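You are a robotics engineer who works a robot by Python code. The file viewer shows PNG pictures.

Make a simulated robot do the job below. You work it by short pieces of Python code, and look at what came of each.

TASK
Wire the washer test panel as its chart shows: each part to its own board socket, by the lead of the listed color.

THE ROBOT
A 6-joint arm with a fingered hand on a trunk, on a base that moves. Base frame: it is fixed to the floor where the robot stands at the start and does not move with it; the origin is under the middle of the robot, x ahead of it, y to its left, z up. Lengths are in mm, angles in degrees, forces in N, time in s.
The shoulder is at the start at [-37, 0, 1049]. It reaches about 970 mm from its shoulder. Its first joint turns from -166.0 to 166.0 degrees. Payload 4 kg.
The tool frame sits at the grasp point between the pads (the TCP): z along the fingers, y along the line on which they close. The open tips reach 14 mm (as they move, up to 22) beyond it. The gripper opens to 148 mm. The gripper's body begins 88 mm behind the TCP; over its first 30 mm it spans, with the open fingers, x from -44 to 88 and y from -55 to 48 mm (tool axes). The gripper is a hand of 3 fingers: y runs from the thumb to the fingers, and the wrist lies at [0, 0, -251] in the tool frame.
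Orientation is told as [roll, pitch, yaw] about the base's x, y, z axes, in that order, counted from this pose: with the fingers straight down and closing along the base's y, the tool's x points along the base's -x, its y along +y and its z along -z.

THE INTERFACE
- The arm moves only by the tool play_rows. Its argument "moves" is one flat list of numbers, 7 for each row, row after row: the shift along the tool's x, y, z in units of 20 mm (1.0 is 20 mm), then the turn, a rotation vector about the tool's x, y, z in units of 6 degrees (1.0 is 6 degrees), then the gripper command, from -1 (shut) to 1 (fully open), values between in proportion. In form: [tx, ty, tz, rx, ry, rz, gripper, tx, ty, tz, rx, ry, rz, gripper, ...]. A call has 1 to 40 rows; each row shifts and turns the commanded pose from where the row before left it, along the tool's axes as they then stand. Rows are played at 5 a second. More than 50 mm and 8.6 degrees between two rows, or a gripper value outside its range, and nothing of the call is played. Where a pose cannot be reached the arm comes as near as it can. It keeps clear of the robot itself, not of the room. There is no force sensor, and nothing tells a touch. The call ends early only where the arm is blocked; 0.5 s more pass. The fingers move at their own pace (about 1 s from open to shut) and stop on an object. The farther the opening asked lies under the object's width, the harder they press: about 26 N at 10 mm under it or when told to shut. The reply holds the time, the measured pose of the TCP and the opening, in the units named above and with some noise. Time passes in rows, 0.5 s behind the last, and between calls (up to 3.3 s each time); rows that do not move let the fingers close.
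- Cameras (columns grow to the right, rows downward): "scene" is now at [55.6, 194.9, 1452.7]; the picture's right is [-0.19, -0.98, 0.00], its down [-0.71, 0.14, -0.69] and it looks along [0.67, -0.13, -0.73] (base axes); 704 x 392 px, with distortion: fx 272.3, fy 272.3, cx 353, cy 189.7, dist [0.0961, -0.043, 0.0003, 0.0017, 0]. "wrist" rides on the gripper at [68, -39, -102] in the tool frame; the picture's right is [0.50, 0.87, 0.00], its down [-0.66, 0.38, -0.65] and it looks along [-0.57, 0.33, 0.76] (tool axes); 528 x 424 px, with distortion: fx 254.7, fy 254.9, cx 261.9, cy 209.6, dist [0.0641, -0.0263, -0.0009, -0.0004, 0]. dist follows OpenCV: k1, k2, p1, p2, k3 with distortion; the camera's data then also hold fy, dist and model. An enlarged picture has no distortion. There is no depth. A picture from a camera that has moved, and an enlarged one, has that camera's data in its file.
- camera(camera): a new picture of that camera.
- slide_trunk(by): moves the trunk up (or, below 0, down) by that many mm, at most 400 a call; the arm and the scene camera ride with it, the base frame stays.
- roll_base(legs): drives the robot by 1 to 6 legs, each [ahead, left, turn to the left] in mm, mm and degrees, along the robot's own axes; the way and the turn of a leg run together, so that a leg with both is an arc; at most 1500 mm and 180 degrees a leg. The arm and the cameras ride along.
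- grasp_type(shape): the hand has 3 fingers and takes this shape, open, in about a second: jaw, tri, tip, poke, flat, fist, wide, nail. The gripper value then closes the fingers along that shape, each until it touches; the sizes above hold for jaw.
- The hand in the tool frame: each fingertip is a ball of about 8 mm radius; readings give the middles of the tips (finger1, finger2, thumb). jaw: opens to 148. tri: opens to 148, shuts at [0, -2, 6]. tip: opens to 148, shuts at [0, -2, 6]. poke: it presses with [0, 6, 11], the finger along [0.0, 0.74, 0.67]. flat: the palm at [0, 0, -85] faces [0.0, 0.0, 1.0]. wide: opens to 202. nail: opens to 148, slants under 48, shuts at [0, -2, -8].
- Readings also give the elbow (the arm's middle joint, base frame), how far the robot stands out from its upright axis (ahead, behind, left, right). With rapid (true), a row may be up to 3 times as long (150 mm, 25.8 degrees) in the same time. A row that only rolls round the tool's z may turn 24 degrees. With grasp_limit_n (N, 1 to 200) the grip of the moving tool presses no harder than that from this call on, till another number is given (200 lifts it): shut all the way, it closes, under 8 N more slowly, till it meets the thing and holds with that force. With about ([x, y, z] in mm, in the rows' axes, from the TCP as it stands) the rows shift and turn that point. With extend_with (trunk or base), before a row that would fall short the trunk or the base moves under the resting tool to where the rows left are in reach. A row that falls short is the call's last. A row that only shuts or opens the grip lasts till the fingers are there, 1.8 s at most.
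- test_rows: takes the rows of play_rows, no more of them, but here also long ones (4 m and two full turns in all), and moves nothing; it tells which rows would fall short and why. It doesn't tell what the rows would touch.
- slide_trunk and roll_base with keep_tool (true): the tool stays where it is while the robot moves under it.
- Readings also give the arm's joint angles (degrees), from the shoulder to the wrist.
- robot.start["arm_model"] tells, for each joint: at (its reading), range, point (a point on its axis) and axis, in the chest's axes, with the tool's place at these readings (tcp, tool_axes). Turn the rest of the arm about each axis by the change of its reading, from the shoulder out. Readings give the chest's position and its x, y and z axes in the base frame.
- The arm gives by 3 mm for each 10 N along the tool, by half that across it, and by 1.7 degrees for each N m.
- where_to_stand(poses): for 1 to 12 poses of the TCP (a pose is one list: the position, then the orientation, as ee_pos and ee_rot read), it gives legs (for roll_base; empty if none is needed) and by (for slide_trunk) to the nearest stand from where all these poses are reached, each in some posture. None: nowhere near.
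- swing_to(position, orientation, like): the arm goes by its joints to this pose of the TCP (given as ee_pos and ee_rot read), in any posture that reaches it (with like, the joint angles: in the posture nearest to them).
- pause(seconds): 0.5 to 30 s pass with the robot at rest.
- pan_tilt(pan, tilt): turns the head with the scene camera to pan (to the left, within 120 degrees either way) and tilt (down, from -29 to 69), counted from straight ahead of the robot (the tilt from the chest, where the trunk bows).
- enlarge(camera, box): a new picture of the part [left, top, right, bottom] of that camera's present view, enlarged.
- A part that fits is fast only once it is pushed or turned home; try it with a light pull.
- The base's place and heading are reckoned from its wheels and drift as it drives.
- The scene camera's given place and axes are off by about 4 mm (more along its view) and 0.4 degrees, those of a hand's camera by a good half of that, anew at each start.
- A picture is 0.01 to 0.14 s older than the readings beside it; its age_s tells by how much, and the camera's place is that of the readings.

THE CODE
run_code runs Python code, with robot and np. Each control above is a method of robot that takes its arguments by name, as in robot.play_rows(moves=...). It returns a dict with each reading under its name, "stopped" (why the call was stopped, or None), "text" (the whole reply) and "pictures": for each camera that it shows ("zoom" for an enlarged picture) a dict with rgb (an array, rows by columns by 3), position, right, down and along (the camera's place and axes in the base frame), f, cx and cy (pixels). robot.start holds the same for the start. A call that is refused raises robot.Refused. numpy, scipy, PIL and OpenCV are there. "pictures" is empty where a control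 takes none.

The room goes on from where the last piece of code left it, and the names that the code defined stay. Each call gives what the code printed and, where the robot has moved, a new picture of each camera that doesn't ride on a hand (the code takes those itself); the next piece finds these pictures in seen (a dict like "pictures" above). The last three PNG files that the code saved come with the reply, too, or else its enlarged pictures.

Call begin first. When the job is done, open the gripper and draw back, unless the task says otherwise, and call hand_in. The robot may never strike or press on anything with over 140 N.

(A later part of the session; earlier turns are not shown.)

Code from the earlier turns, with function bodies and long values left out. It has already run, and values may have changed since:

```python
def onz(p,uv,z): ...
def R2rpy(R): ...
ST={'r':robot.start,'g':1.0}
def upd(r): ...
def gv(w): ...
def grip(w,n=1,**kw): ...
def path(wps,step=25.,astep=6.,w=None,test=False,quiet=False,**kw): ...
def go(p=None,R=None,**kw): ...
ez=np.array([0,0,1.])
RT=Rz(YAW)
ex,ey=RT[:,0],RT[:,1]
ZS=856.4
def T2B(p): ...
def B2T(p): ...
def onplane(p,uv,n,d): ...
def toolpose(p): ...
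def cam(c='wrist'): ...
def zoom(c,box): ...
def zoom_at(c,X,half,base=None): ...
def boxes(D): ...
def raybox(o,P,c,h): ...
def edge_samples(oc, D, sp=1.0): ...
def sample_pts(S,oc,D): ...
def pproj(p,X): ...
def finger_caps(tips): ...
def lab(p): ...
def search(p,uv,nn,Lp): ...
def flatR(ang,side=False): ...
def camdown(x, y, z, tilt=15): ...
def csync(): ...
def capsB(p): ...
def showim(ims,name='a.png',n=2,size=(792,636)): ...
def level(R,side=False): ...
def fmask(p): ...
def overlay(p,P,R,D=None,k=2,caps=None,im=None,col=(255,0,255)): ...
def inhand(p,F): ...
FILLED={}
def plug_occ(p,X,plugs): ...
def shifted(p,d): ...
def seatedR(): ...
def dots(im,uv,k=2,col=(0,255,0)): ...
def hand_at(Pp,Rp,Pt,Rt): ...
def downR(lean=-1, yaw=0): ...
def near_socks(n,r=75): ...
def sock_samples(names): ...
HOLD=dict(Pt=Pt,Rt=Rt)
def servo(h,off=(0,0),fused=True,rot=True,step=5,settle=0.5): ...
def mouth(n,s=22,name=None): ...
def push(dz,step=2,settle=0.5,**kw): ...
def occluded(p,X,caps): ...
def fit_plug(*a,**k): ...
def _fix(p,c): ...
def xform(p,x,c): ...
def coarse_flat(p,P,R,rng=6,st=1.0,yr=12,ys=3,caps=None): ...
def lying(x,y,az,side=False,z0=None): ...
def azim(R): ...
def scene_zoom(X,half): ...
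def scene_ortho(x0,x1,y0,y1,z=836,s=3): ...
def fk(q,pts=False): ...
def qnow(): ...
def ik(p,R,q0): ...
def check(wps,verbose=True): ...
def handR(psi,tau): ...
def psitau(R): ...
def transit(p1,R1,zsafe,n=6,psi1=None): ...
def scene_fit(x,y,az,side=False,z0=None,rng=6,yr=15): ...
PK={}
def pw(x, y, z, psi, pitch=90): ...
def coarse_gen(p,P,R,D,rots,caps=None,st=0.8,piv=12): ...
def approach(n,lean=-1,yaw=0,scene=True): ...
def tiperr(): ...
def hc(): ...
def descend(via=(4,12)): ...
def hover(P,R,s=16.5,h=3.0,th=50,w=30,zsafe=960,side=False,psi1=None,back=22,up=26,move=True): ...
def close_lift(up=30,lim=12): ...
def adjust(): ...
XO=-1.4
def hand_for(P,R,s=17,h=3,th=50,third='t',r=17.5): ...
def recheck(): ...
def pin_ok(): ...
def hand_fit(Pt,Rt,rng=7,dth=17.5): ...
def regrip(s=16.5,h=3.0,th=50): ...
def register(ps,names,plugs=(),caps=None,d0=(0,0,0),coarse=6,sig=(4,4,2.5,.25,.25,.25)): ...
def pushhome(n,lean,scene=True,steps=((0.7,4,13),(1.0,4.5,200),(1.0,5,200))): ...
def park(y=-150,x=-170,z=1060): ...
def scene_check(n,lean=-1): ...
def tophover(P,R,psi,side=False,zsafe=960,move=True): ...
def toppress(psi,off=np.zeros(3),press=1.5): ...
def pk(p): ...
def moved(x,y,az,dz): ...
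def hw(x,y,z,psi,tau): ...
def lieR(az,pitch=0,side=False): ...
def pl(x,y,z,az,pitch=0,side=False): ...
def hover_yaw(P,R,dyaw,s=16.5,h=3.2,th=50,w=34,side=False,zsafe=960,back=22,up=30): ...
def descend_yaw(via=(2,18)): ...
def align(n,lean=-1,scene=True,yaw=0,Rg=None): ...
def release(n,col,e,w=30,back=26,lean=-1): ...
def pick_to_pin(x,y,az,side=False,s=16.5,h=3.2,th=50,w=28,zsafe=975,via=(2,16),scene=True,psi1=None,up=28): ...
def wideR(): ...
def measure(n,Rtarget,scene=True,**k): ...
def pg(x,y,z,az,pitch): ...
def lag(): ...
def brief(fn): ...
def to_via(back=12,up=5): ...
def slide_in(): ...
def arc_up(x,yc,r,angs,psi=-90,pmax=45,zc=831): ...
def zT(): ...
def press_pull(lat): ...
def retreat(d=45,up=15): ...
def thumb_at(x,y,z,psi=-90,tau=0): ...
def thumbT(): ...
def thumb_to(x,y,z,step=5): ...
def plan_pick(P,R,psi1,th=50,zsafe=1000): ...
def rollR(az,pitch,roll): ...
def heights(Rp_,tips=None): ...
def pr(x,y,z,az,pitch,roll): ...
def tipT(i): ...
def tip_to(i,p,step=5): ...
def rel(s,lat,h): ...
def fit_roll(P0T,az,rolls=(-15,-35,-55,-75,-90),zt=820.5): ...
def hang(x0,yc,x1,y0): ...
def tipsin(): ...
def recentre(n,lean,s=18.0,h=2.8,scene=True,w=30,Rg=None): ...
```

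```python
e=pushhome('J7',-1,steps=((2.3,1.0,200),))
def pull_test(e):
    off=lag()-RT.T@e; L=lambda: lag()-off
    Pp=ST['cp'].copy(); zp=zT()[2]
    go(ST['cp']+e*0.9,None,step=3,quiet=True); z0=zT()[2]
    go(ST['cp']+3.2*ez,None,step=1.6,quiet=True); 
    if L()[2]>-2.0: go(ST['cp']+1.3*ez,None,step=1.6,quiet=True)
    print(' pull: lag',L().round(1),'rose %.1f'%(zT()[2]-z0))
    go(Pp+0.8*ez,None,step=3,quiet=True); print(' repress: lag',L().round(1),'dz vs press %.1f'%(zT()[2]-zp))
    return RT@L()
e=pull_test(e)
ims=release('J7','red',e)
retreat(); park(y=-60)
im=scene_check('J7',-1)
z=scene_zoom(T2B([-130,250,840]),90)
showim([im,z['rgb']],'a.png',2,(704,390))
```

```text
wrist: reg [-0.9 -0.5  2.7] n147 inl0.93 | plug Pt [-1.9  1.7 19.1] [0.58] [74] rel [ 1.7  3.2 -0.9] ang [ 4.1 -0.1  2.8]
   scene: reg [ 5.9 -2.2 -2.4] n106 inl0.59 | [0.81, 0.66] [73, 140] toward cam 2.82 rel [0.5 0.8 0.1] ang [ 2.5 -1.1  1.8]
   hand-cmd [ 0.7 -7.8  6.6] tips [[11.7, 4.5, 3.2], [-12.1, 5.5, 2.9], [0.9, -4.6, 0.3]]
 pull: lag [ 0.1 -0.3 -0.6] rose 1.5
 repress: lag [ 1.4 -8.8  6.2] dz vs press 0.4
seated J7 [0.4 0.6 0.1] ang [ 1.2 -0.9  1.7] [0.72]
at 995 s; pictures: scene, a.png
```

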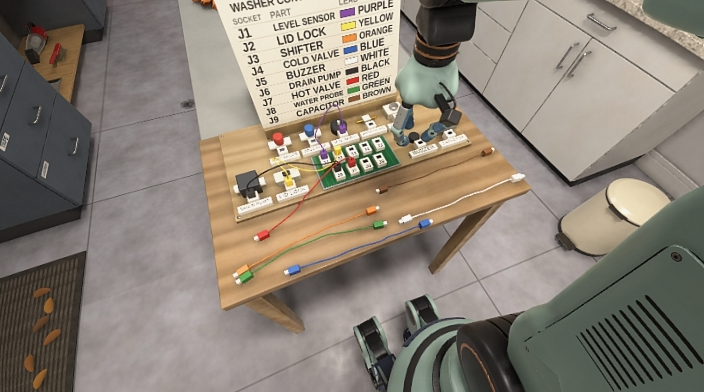

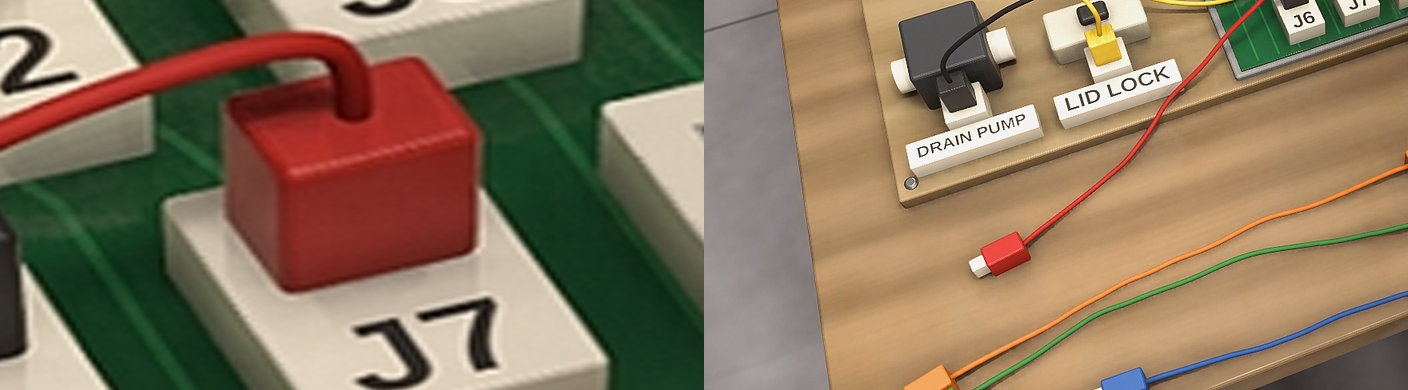

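```python
zv=scene_zoom(T2B([60,160,880]),70)
ok,ims=pick_to_pin(-148,296,103,s=17.5,h=2.8,th=50,w=26,zsafe=1030,via=(4,12))
showim([zv['rgb']]+ims[-1:],'a.png',2,(704,450))
```

```text
scene fit [-150.7  292.8  830.5] 98.4 [0.76]
hover fit [-154.7  296.2  827.7] 98.2 [0.95] [183] vs prior [-3.9  3.4 -2.8] tips [[17.8, 10.3, 5.2], [-18.0, 9.9, 4.7], [0.3, -21.3, 5.1]]
pinch point in plug (a,n,up) [-16.7   0.2   2.9] [0.85] tips [[17.8, 10.3, 5.2], [-18.0, 9.9, 4.7], [0.3, -21.3, 5.1]]
at 1006 s; pictures: scene, a.png
```

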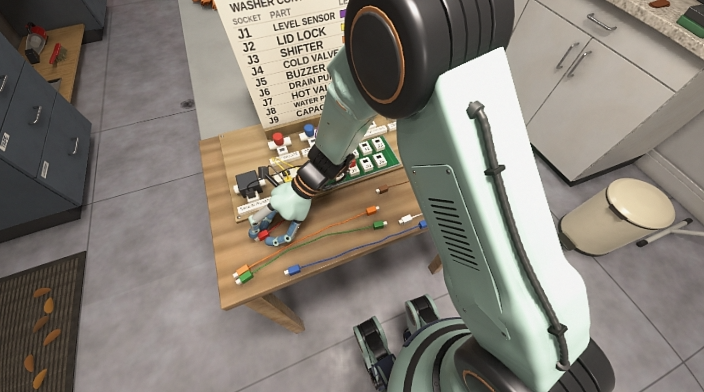

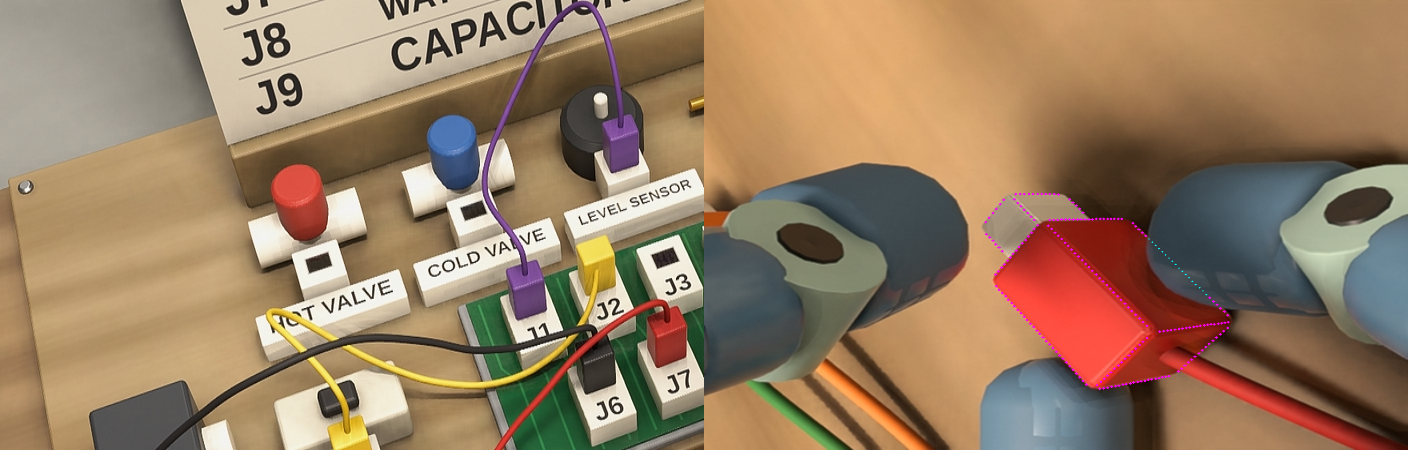

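```python
print('cap',B2T(onz(zv,np.array([298,181/1.154]),871)),B2T(onz(zv,np.array([303,198/1.154]),871)))
PK['s']=19.0; adjust()
ims=close_lift(25)
wps=[pw(-140,270,920,98,15),pw(-120,215,1020,95,40),pw(-70,165,1080,90,55),pw(-10,160,1070,90,65),pw(45,180,1000,90,80),pw(66,185,935,90,90),pw(68,179,900,90,90)]
if check(wps+[pw(68,177,857,90,90)]):
    path(wps[:5],step=16,astep=6,quiet=True); upd(robot.pause(seconds=0.5))
    showim([cam('wrist')['rgb'],scene_zoom(T2B([0,120,920]),130)['rgb']],'a.png',2,(704,480))
```

```text
cap [108.4 175.6 871. ] [ 96.6 175.6 871. ]
pinch point in plug (a,n,up) [-18.9   0.3   3. ] [0.88] tips [[17.8, 10.3, 5.2], [-18.0, 9.9, 4.7], [0.3, -21.3, 5.1]]
closed 15.0 [[12.0, 4.5, 3.4], [-13.5, 3.6, 5.0], [0.0, -9.0, 2.6]]
in hand [-2.5 -2.8 20.8] theta 56.5 a [-0.1 -0.5  0.8] n [-1.   0.1 -0.1] [0.82] [116] 
  tips in plug [[-19.7, -13.0, 3.3], [-16.7, 11.7, 2.4], [-11.9, -1.8, 15.2]]
check True min [-30.   3.  45. -36.  46.  42.] max [-12.  54. 119.  67.  92. 132.] end [-29.  54.  51. -36.  83. 132.]
at 1018 s; pictures: scene, a.png
```

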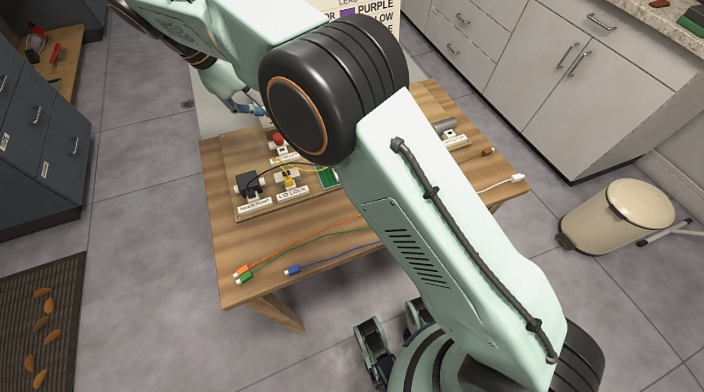

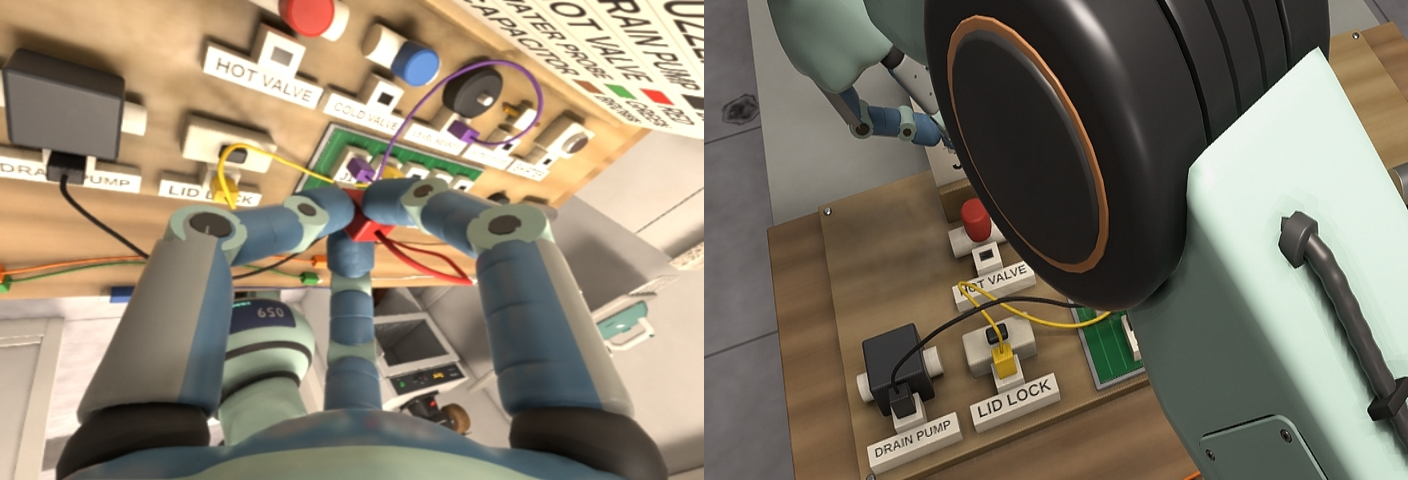

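```python
path(wps[5:],step=12,astep=5,quiet=True); upd(robot.pause(seconds=0.5))
ims=hand_fit(HOLD['Pt'],HOLD['Rt'])
ok=align('HOT',1,scene=False); print(ok)
if ok:
    servo(8.3,rot=False,step=2)
    measure('HOT',downR(1),False,coarse=2.5); hc(); tipsin()
    im,zq=mouth('HOT'); showim([im,zq['rgb']],'m.png',2,(528,424))
```

```text
in hand [-2.1 -1.4 21.3] theta 58.3 a [-0.  -0.5  0.9] n [-1.   0.1 -0. ] [0.8] [112] 
  tips in plug [[-19.0, -13.3, 4.0], [-16.9, 10.5, 4.3], [-12.0, -2.0, 16.2]]
wrist: reg [-1.6 -3.9  0.7] n136 inl0.87 | plug Pt [-2.6 -1.1 22.2] [0.82] [112] rel [-1.  -4.7 17.6] ang [ 1.  -0.9 -1.1]
   corrected rel [ 0.7 -2.4 19.6] d 3.5
wrist: reg [-1.  -4.8  1.2] n81 inl0.90 | plug Pt [-2.6 -1.1 22.1] [0.79] [112] rel [-1.  -1.5 10.2] ang [ 1.1 -1.3 -1.4]
   corrected rel [ 0.6  0.8 12.2] d 3.5
wrist: reg [-1.7 -4.   0.9] n86 inl0.73 | plug Pt [-2.7 -1.  22.4] [0.79] [111] rel [-2.  -3.5  9. ] ang [-0.4  0.3  0.1]
   corrected rel [-0.4 -1.1 11. ] d 3.5
wrist: reg [-2.4 -4.7  1.5] n90 inl0.70 | plug Pt [-3.  -0.5 22.9] [0.74] [89] rel [-2.3 -3.3  8.6] ang [-1.1  1.1 -0.4]
   corrected rel [-0.6 -0.9 10.5] d 3.5
False
at 1025 s; pictures: scene, a.png
```

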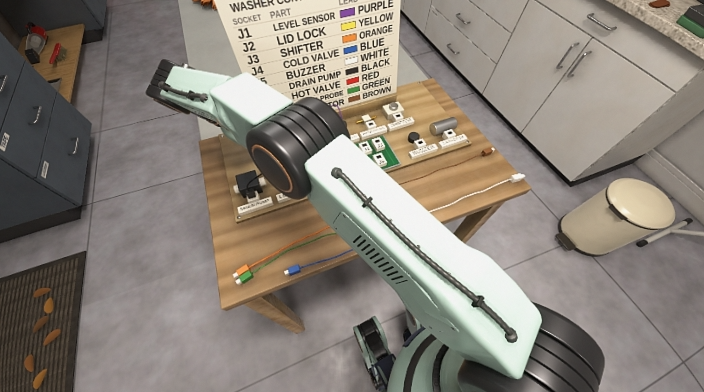

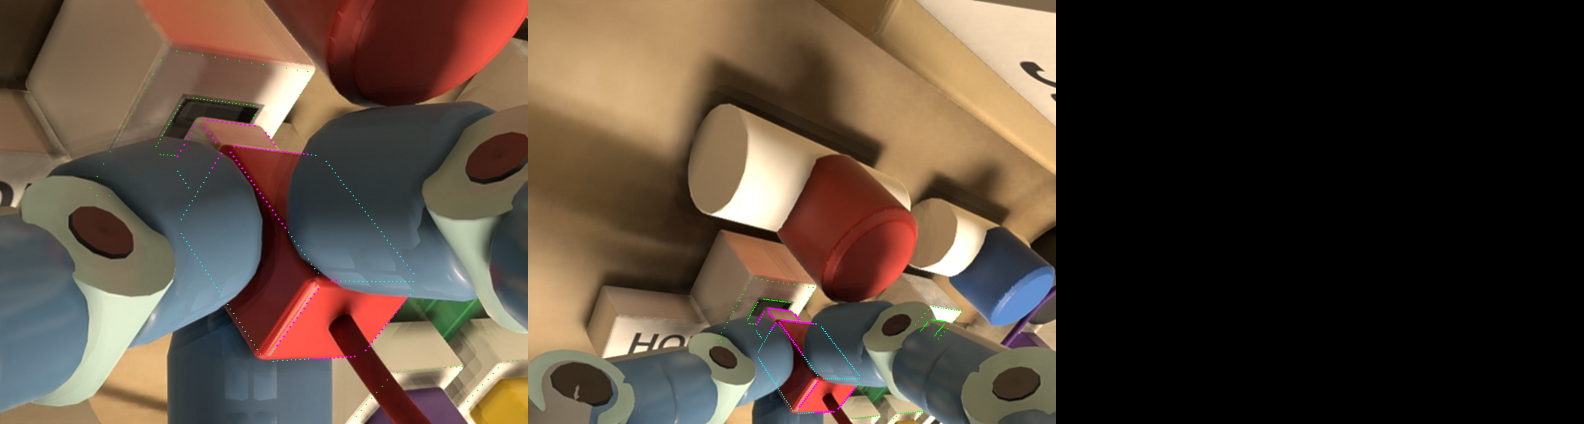

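```python
HOLD['bias']=0.1
measure('HOT',downR(1),False,coarse=2.5,show=False); hc(); tipsin(); print(tiperr())
im,zq=mouth('HOT'); showim([im,zq['rgb']],'m.png',2,(660,530))
```

```text
wrist: reg [-2.4 -4.7  1.6] n90 inl0.70 | plug Pt [-3.1 -0.5 23.1] [0.74] [89] rel [-2.4 -3.4  8.5] ang [-1.1  1.1 -0.6]
   corrected rel [-1.2 -1.7  9.9] d 2.5
   hand-cmd [-0.3 -0.3 -0.5] tips [[12.0, 4.5, 3.4], [-11.9, 4.4, 4.4], [0.0, -9.0, 2.6]]
   tips in plug [[-19.9, -14.3, 6.1], [-18.0, 9.5, 5.9], [-12.9, -2.7, 18.1]]
[-1.3 -1.9  1. ]
at 1025 s; pictures: m.png
```

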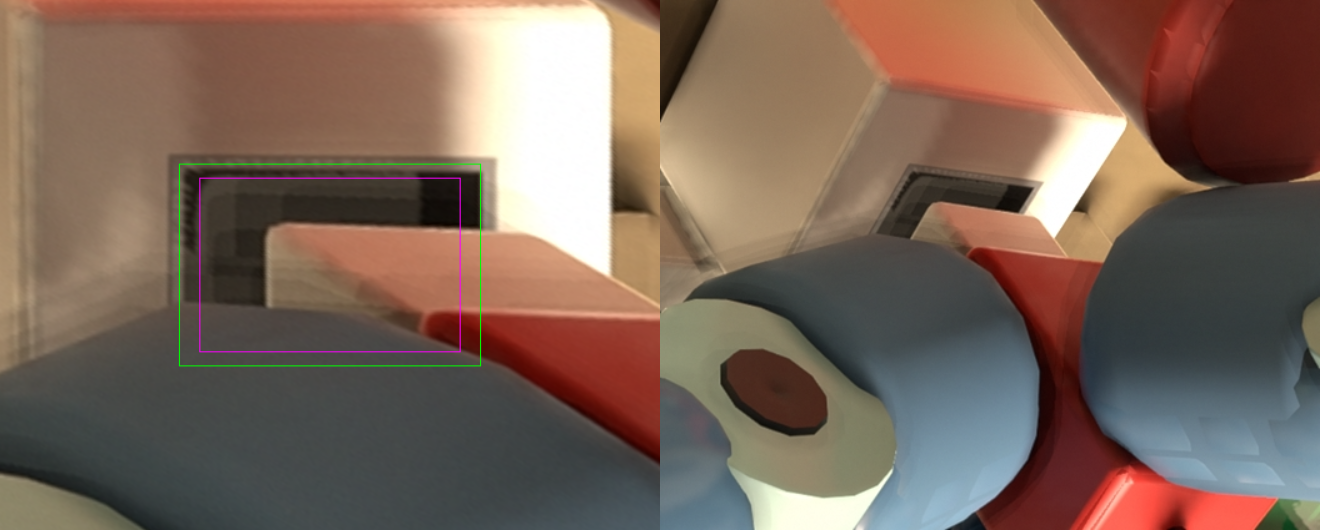

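```python
go(ST['cp']+RT@np.array([1.3,1.8,0.3]),None,step=1,quiet=True); upd(robot.pause(seconds=0.5))
measure('HOT',downR(1),False,coarse=2.5,show=False); hc(); t=tiperr(); print(t)
im1,zq=mouth('HOT')
go(ST['cp']+RT@np.array([-0.7*t[0],-0.7*t[1],-t[2]-1.0]),None,step=1,quiet=True); upd(robot.pause(seconds=0.5))
measure('HOT',downR(1),False,coarse=2.5,show=False); hc(); print(tiperr())
im,zq=mouth('HOT'); showim([im1,im],'m.png',2,(660,530))
```

```text
wrist: reg [-2.  -5.   1.2] n82 inl0.77 | plug Pt [-2.7 -1.5 22.6] [0.72] [103] rel [-0.7 -0.1  8.7] ang [-0.2 -0.5 -1.9]
   corrected rel [0.2 1.2 9.7] d 1.93
   hand-cmd [-0.3  0.2 -0.6] tips [[11.8, 3.7, 3.8], [-11.7, 3.9, 3.6], [0.8, -9.1, 2.7]]
[0.3 1.2 0.9]
wrist: reg [-2.6 -4.   2.1] n80 inl0.80 | plug Pt [-2.9 -0.6 23. ] [0.79] [89] rel [-1.2 -0.8  8. ] ang [-1.7  1.  -2.1]
   corrected rel [-0.1  0.7  9.3] d 2.24
   hand-cmd [-0.3  1.2  0.6] tips [[12.4, 5.1, 4.4], [-12.4, 4.9, 3.8], [-0.2, -8.3, 3.6]]
[-0.2  0.4  0.4]
at 1029 s; pictures: scene, m.png
```

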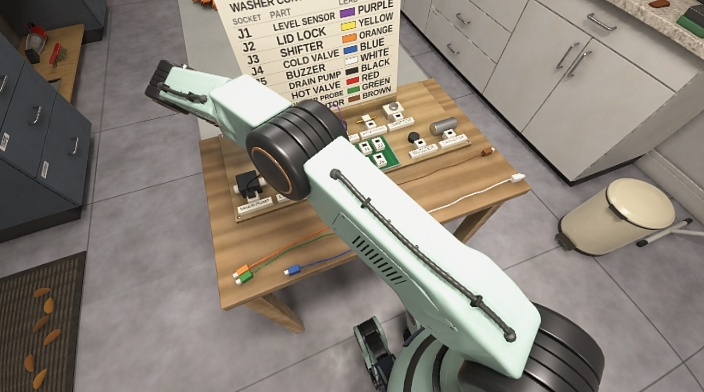

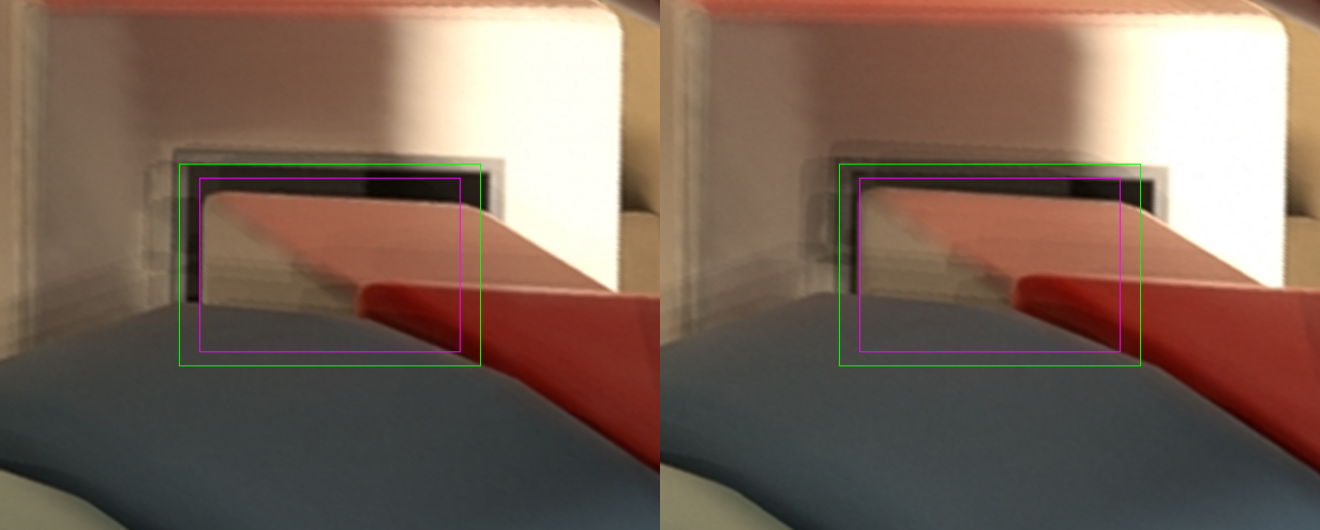

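```python
go(ST['cp']+RT@np.array([-0.1,-0.7,-0.5]),None,step=1,quiet=True)
go(ST['cp']+RT@np.array([0,-0.3,-3.0]),None,step=1.2,quiet=True); upd(robot.pause(seconds=0.5))
measure('HOT',downR(1),False,coarse=2.5,show=False); e=hc(); tipsin()
im1,zq=mouth('HOT')
if HOLD['last']['P'][2]-ZS<7.9:
    ST['g']=-1.0
    e=pushhome('HOT',1,scene=False,steps=((1.5,4.5,200),(1.5,4.0,200))); tipsin()
im,zq=mouth('HOT'); showim([im1,im],'m.png',2,(660,530))
```

```text
wrist: reg [-3.5 -3.7  1.5] n66 inl0.73 | plug Pt [-3.1 -0.5 22.3] [0.83] [82] rel [-2.2 -2.5  4.7] ang [-1.8  2.9 -1.1]
   corrected rel [-1.  -0.8  6. ] d 2.49
   hand-cmd [-1.1  0.2  0.1] tips [[12.4, 5.1, 4.4], [-11.8, 4.9, 5.0], [-0.2, -9.9, 3.0]]
   tips in plug [[-19.2, -14.2, 4.6], [-16.9, 9.9, 4.4], [-11.7, -2.0, 18.1]]
wrist: reg [-1.4 -4.4  1.1] n64 inl0.69 | plug Pt [-2.9  0.  21.4] [0.59] [78] rel [-1.6 -2.6  3.8] ang [-3.7  2.9 -0.6]
   corrected rel [-0.5 -1.1  5. ] d 2.19
   hand-cmd [-0.7  1.5  2.7] tips [[11.1, 5.3, 4.9], [-12.4, 5.7, 3.4], [-0.3, -7.0, 1.8]]
wrist: reg [-1.6 -4.2  1.8] n60 inl0.50 | plug Pt [-2.6  0.2 21. ] [0.75] [75] rel [-2.  -2.7  2.4] ang [-3.9  2.  -0.4]
   corrected rel [-1.1 -1.4  3.4] d 1.75
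   hand-cmd [-1.5  2.9  4.9] tips [[11.5, 4.5, 2.1], [-12.4, 5.7, 3.4], [-0.3, -7.0, 1.8]]
   tips in plug [[-19.4, -13.0, 5.3], [-17.4, 10.9, 3.9], [-13.3, -1.6, 15.6]]
at 1034 s; pictures: scene, a.png, m.png
```

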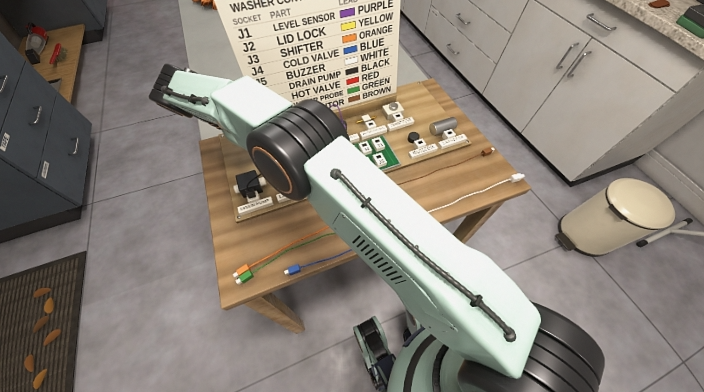

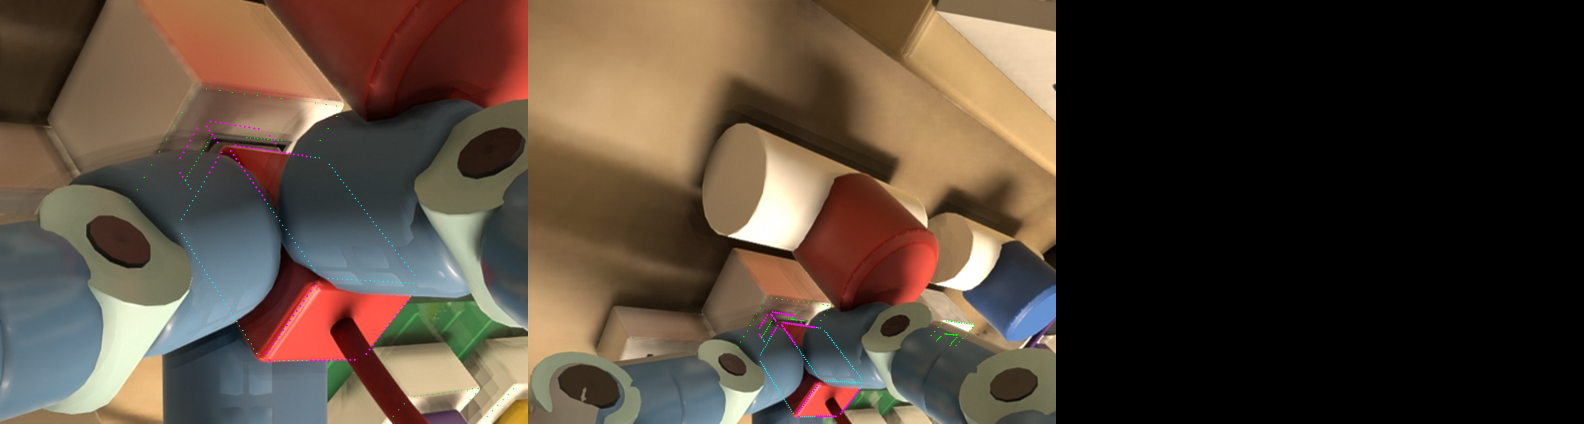

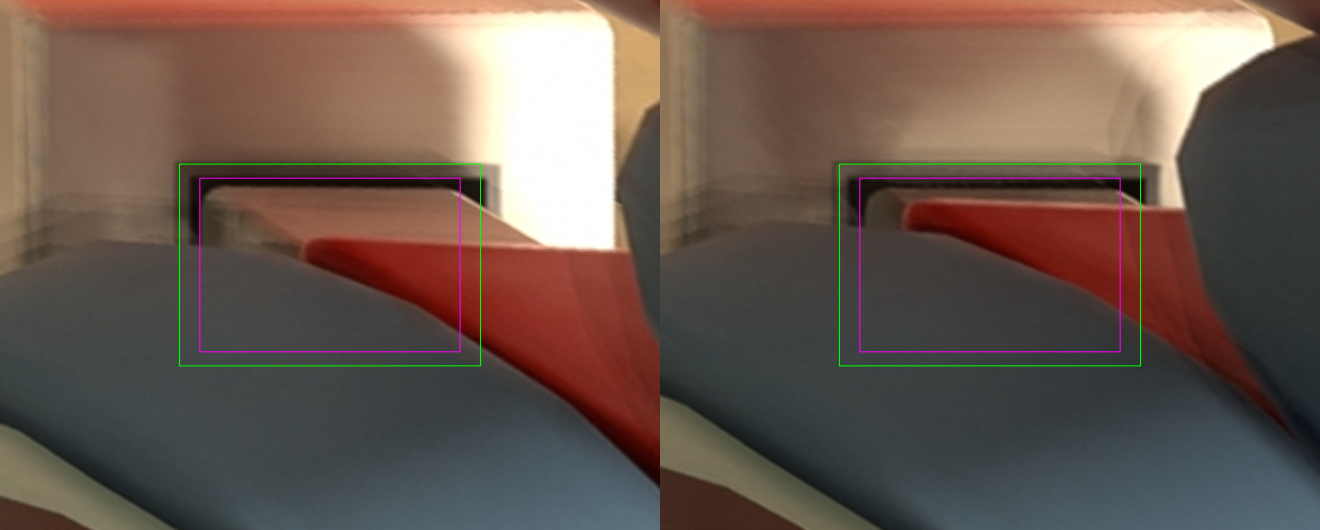

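```python
e=pushhome('HOT',1,scene=False,steps=((1.8,3.5,200),)); tipsin(); print(zT().round(1))
im1,zq=mouth('HOT')
e=pushhome('HOT',1,scene=False,steps=((1.5,2.5,200),)); tipsin(); print(zT().round(1))
im,zq=mouth('HOT'); showim([im1,im],'m.png',2,(660,530))
```

```text
wrist: reg [-2.6 -3.8  2.1] n18 inl0.39 | plug Pt [-2.4 -0.4 20.5] [0.75] [79] rel [-2.5 -0.9  3.1] ang [-2.1 -0.3  0.2]
   corrected rel [-1.8  0.1  3.9] d 1.49
   hand-cmd [-2.4  5.6  9. ] tips [[11.5, 4.5, 2.1], [-11.7, 3.6, 4.4], [-0.4, -5.5, 0.7]]
   tips in plug [[-18.7, -13.4, 5.1], [-15.6, 9.7, 4.9], [-14.4, -1.8, 14.5]]
[ 70.4 188.3 873.9]
wrist: reg [-3.2 -4.1  2.9] n62 inl0.48 | plug Pt [-2.3 -0.6 20.2] [0.76] [88] rel [-2.4 -1.6  1.6] ang [-1.5 -1.2  0.2]
   corrected rel [-1.7 -0.7  2.4] d 1.4
   hand-cmd [-2.4  6.1 10. ] tips [[11.5, 4.5, 2.1], [-12.7, 3.5, 4.6], [-0.4, -5.5, 0.7]]
   tips in plug [[-18.4, -13.6, 4.9], [-15.3, 10.6, 4.8], [-14.1, -1.9, 14.3]]
[ 71.5 189.7 874. ]
at 1036 s; pictures: scene, a.png, m.png
```

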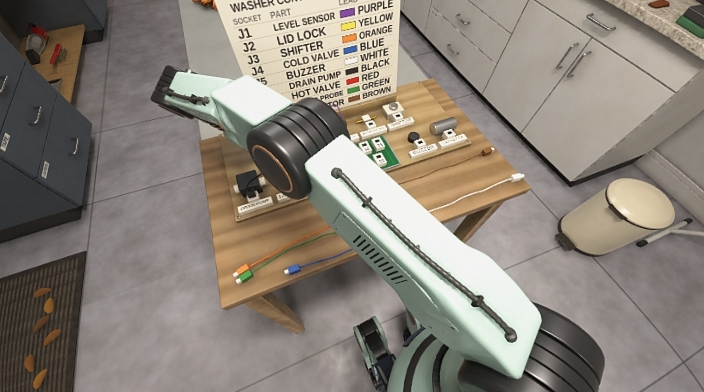

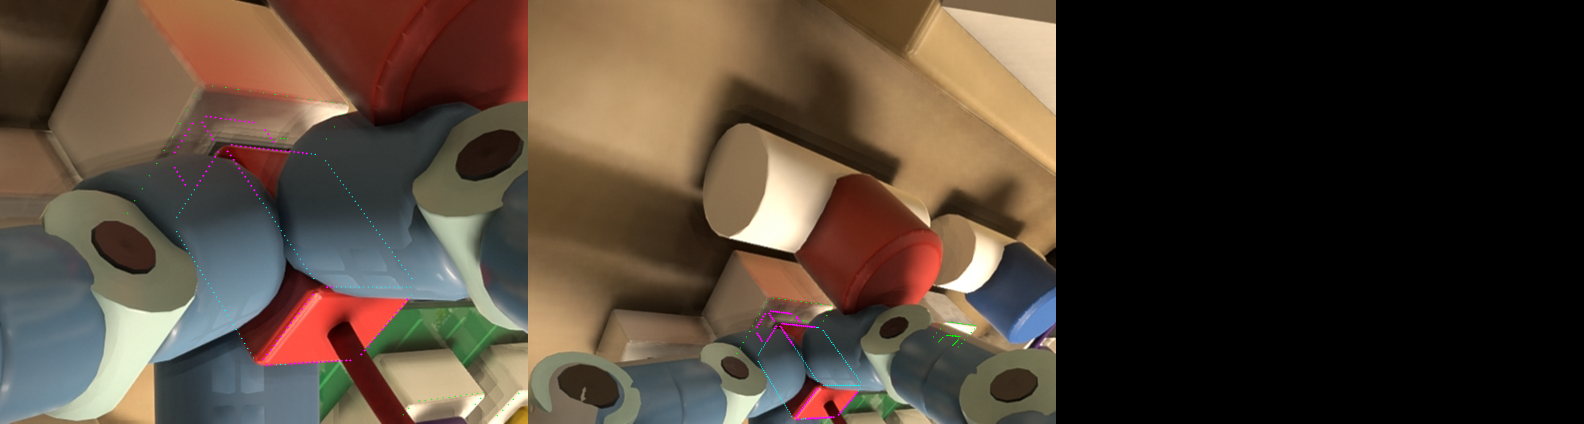

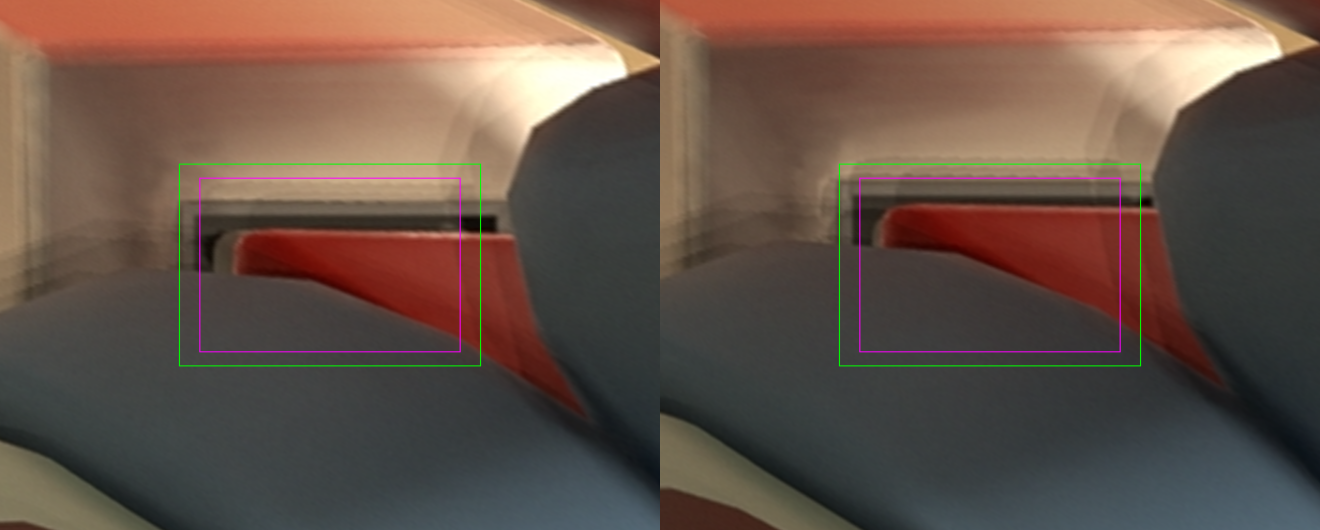

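```python
def top_press(n,lean,e,scene=False,s=28.0,h=1.5,steps=((0.8,4.5),(0.8,3.5),(0.6,2.5))):
    Rg=downR(lean)
    go(ST['cp']+e*0.9,None,step=3,quiet=True); grip(28,4); upd(robot.pause(seconds=0.5))
    measure(n,Rg,scene,coarse=2.5,show=False)
    pin=(np.array([XO,5.8,4.5])-HOLD['Pt'])@HOLD['Rt']; d=HOLD['Rt']@(np.array([-s,0,h])-pin); d[0]=np.clip(d[0],-1.5,1.5)
    print('pin',pin.round(1),'shift',d.round(1))
    go(ST['cp']+ST['cR']@d,None,step=3,quiet=True); HOLD['Pt']=HOLD['Pt']-d
    grip(12,5,grasp_limit_n=10); ST['g']=gv(6)
    measure(n,Rg,scene,coarse=2.5,show=False); e=hc(); tipsin()
    for dy,dz in steps:
        go(ST['cp']-lean*ey*dy-ez*dz,None,step=1.5,quiet=True,grasp_limit_n=20); upd(robot.pause(seconds=0.5)); print(zT().round(1))
        measure(n,Rg,scene,coarse=2.5); e=hc(); tipsin()
        if e[2]>6.5: break
    return e
e=top_press('HOT',1,e)
im,zq=mouth('HOT'); showim([im,zq['rgb']],'m.png',2,(660,530))
```

```text
wrist: reg [-0.7 -2.6  1.9] n36 inl1.00 | plug Pt [-1.9 -2.7 19.8] [0.44] [196] rel [-3.3  0.7  2.3] ang [ 4.6  1.5 -2.6]
   corrected rel [-2.9  1.2  2.7] d 0.81
pin [-17.3   0.5   2.7] shift [ 1.   7.5 -7.7]
wrist: reg [-1.3 -2.5  1.6] n16 inl0.62 | plug Pt [-2.4 -8.5 28.6] [0.77] [105] rel [-1.1 -0.3  1.5] ang [-4.4  1.8  0.3]
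   corrected rel [-0.4  0.6  2.4] d 1.51
   hand-cmd [0.3 1.9 1.6] tips [[11.6, 5.3, 4.0], [-12.3, 7.4, 6.2], [-0.1, -14.1, 5.4]]
   tips in plug [[-28.9, -12.5, -0.6], [-26.7, 11.4, -3.0], [-17.8, -1.6, 16.0]]
[ 70.1 186.4 884.2]
wrist: reg [-4.  -0.9  0.4] n46 inl0.87 | plug Pt [-2.6 -8.  27.7] [0.7] [80] rel [-3.   1.9 -1.3] ang [-2.8  2.5  1.2]
   corrected rel [-2.2  3.  -0.3] d 1.72
   hand-cmd [-1.5  4.9  2.3] tips [[11.9, 6.1, 3.8], [-11.8, 7.3, 5.1], [-0.1, -12.8, 5.4]]
   tips in plug [[-28.7, -12.5, -0.6], [-26.5, 11.2, -1.5], [-17.0, -1.8, 15.3]]
[ 69.6 187.  880. ]
wrist: reg [-4.8 -0.2  0.6] n48 inl0.88 | plug Pt [-2.7 -7.6 27. ] [0.74] [69] rel [-4.  -0.1 -2.5] ang [-1.5  2.1  0.5]
   corrected rel [-3.1  1.1 -1.4] d 1.87
   hand-cmd [-2.4  3.6  3.7] tips [[11.9, 7.3, 4.2], [-12.7, 7.1, 5.8], [0.4, -11.7, 3.6]]
   tips in plug [[-28.1, -12.8, -1.0], [-25.1, 11.7, -1.2], [-18.0, -2.2, 15.7]]
[ 71.3 186.5 878.2]
wrist: reg [-3.7 -1.2  1.2] n48 inl0.88 | plug Pt [-2.7 -8.4 27.2] [0.59] [41] rel [-3.2  0.9 -4.5] ang [-0.1  1.  -0.2]
   corrected rel [-2.3  2.2 -3.4] d 1.92
   hand-cmd [-1.6  4.9  4.9] tips [[12.3, 6.8, 3.0], [-12.5, 5.6, 5.7], [0.5, -11.1, 4.9]]
   tips in plug [[-29.3, -13.6, 0.3], [-25.2, 11.0, 0.3], [-17.3, -2.6, 14.5]]
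at 1048 s; pictures: scene, a.png, m.png
```

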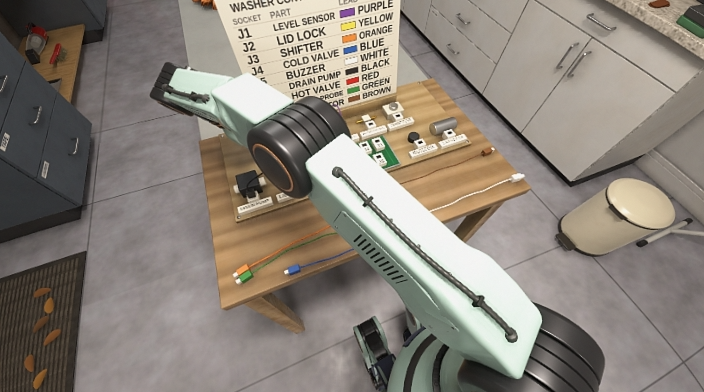

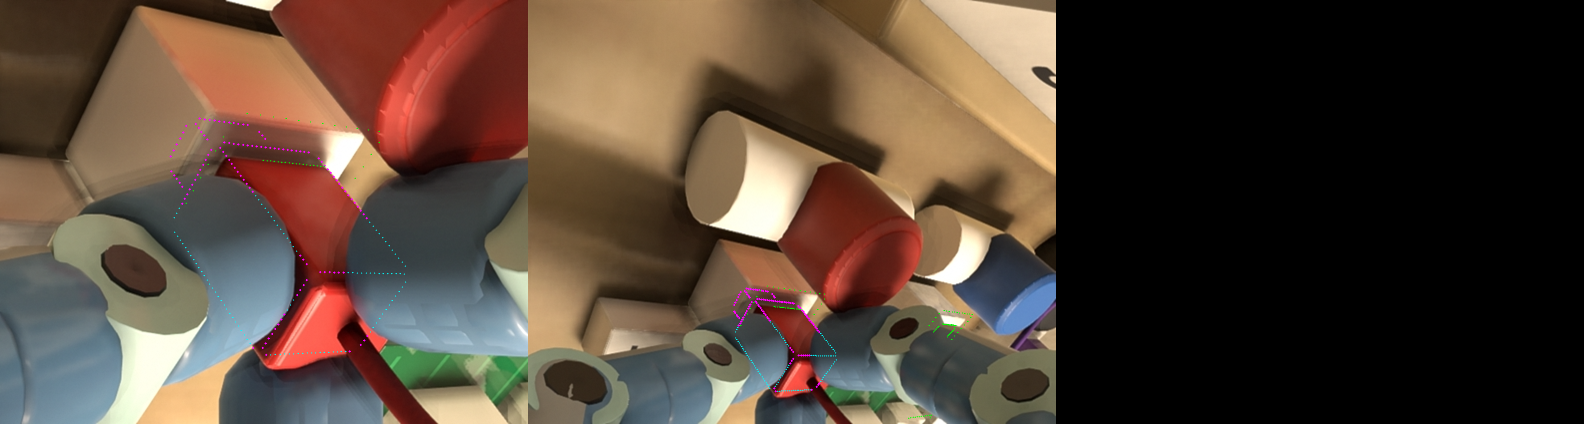

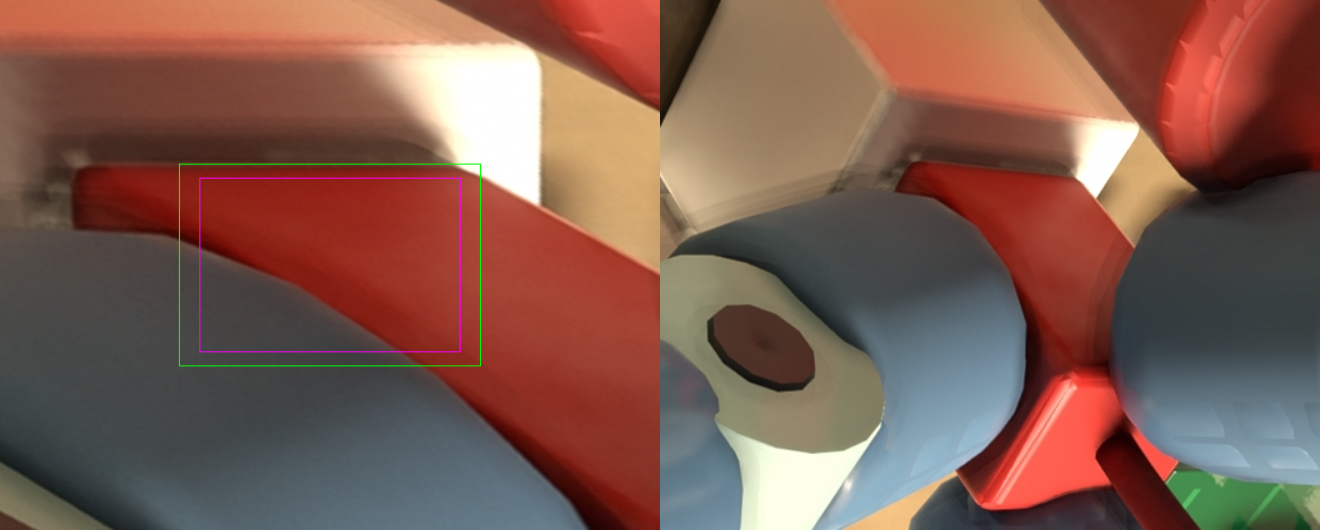

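```python
go(ST['cp']+RT@np.array([0,2.5,4.5]),None,step=3,quiet=True)
go(ST['cp']+2*ez,None,step=2,quiet=True); grip(30,4)
go(ST['cp']-26*ST['cR'][:,2],None,step=6,quiet=True); upd(robot.pause(seconds=0.5))
FILLED['HOT']='red'; ST['sock']=None; HOLD['bias']=2.05
w1=cam('wrist')
retreat(50,40); w2=cam('wrist')
psi,tau=psitau(ST['cR']); pT=B2T(ST['cp']); path([hw(-60,pT[1]+20,1060,psi,0)],step=25,astep=8,quiet=True)
park(y=-60)
im=scene_check('HOT',1)
z=scene_zoom(T2B([10,90,890]),120)
showim([w1['rgb'],im,z['rgb']],'a.png',2,(704,420))
```

```text
check False min [-33.  58. -89. -42. 112. -48.] max [ 10.  88.  12.  14. 171. 114.] end [ 10.  88. -89.  12. 171. -48.]
Traceback (most recent call last):
  File "code201", line 8, in <module>
    park(y=-60)
    ~~~~^^^^^^^
  File "code70", line 4, in park
    assert check(wps,False); path(wps,step=35,astep=8,quiet=True)
           ~~~~~^^^^^^^^^^^
AssertionError
at 1055 s; pictures: scene
```

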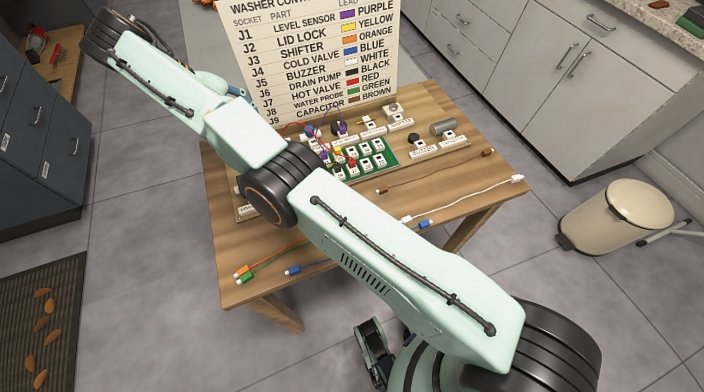

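```python
print(ST['r']['text'][:700]); print(B2T(ST['cp']),psitau(ST['cR']),zT())
showim([w1['rgb'],w2['rgb'],cam('wrist')['rgb']],'a.png',3,(528,424))
```

```text
time_s: 1055.4
ee_pos: [725.6, 433.8, 979.0]
ee_rot: [32.2, 1.0, -175.7]
gripper_width: 31.4
shape: jaw
fingertips: [[20.4, 12.1, 5.7], [-20.2, 11.1, 4.7], [0.0, -23.5, 6.2]]
joint angles: [-32.1, 67.6, 0.0, 5.4, -35.6, 112.7, 113.7]
elbow: [436.0, 371.4, 1104.8]
out of reach, approached as far as the arm can: row 1 (row 1: joint 3, 5 at its end (1 is at the shoulder); short by 22.0 mm and 5.0 degrees)
joints allow a turn about the tool's z of: [60.0, -290.0]
trunk travel left (down, up): [-203.0, 114.0]
robot x, y, heading: [170.1, 156.3, 5.0]
stands out: [670.0, 308.0, 426.0, 260.0]
chest position: [106.4, 150.6, 1057.1]
chest axes: [[0.9804, 0.0857, -0.1777], [-0.087, 0.9962, 0.0], [0.177
[ 66.6 227.2 977.5] (np.float64(-270.5943465143354), np.float64(32.2096929718279)) [ 66.3 227.7 979. ]
at 1055 s; pictures: a.png
```

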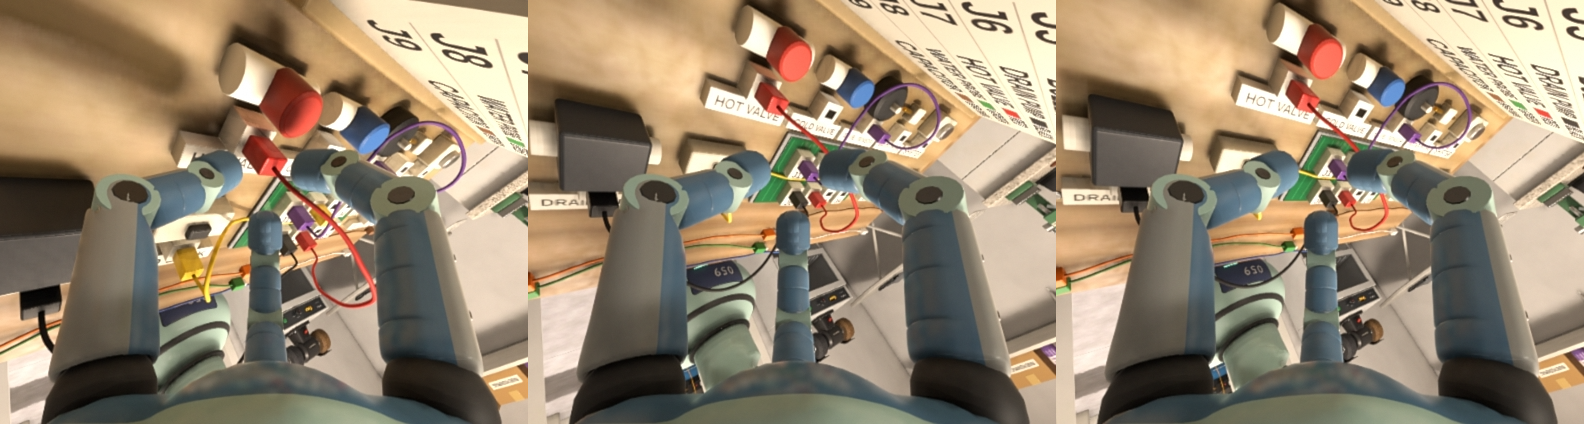

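```python
csync(); psi,tau=psitau(ST['cR'])
wps=[hw(50,225,979,psi,22),hw(25,225,990,psi,8),hw(-40,230,1030,psi,0)]
check(wps)
path(wps[:1],step=6,astep=3); print(ST['r']['joint angles'] if 'joint angles' in ST['r'] else qnow(), lag())
```

```text
check False min [-30.  77. -56. -29. 122. 107.] max [-26.  85. -20.  -7. 141. 111.] end [-27.  85. -56.  -7. 141. 111.]
at [725.6 434.  978.6] err [16.   4.3 -0.4] [-9.7 -1.9 -0. ] w 31.4 q [-32.1, 68.8, 0.0, 2.6, -35.5, 113.6, 112.9]
[-32.1, 68.8, 0.0, 2.6, -35.5, 113.6, 112.9] [16.3  2.9 -0.4]
at 1056 s; pictures: scene
```

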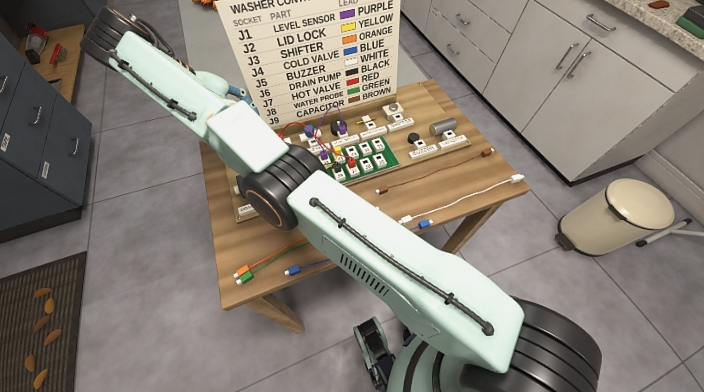

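```python
q0=qnow(); print(q0)
p,R=hw(30,228,1000,psi,22)
q1,err=ik(p,R,np.array([-30,45,50,-25,90,120.])); print(q1,err)
for t in np.linspace(0,1,6):
    o=fk(q0+(q1-q0)*t); print(B2T(o[0]).round(0), np.round(psitau(o[1])))
print(R2rpy(R))
```

```text
[-32.1  68.8   2.6 -35.5 113.6 112.9]
[-31.1  41.9  49.9 -23.8  91.6 123.9] 1.12437139606073e-13
[ 67. 228. 979.] [-271.   32.]
[ 70. 231. 986.] [-270.   30.]
[ 68. 233. 991.] [-269.   28.]
[ 61. 233. 996.] [-269.   26.]
[ 48. 231. 998.] [-270.   24.]
[  30.  228. 1000.] [-271.   22.]
[  22.     0.  -175.8]
at 1056 s; pictures: none, as the robot has not moved
```

```python
r=robot.swing_to(position=[float(v) for v in p],orientation=[float(v) for v in R2rpy(R)],like=[float(q1[0]),float(q1[1]),0.0]+[float(v) for v in q1[2:]]); upd(r); csync(); print(qnow(),zT(),r['stopped'])
wps=[hw(-60,225,1040,psi,0)]
if check(wps):
    path(wps,step=25,astep=8,quiet=True); park(y=-60)
    im=scene_check('HOT',1)
    z=scene_zoom(T2B([10,90,890]),120)
    showim([im,z['rgb']],'a.png',2,(704,390))
def retreat(d=45,up=15):
    wps=[(ST['cp']-d*ST['cR'][:,2]+up*ez,ST['cR'])]
    q,err=ik(*wps[0],qnow())
    if err<0.5 and q[2]>32: path(wps,step=12,quiet=True)
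    else: print('retreat skipped: reach',q)
```

```text
[-31.2  41.8  49.6 -24.   91.7 123.7] [  28.5  227.2 1000.8] None
check True min [-30.  17.  69. -15.  71. 119.] max [-27.  28.  84.  -5.  80. 124.] end [-27.  17.  84.  -5.  71. 119.]
seated HOT [ 0.1 -0.   0.2] ang [-0.2  0.6  0.5] [0.67]
at 1063 s; pictures: scene, a.png
```

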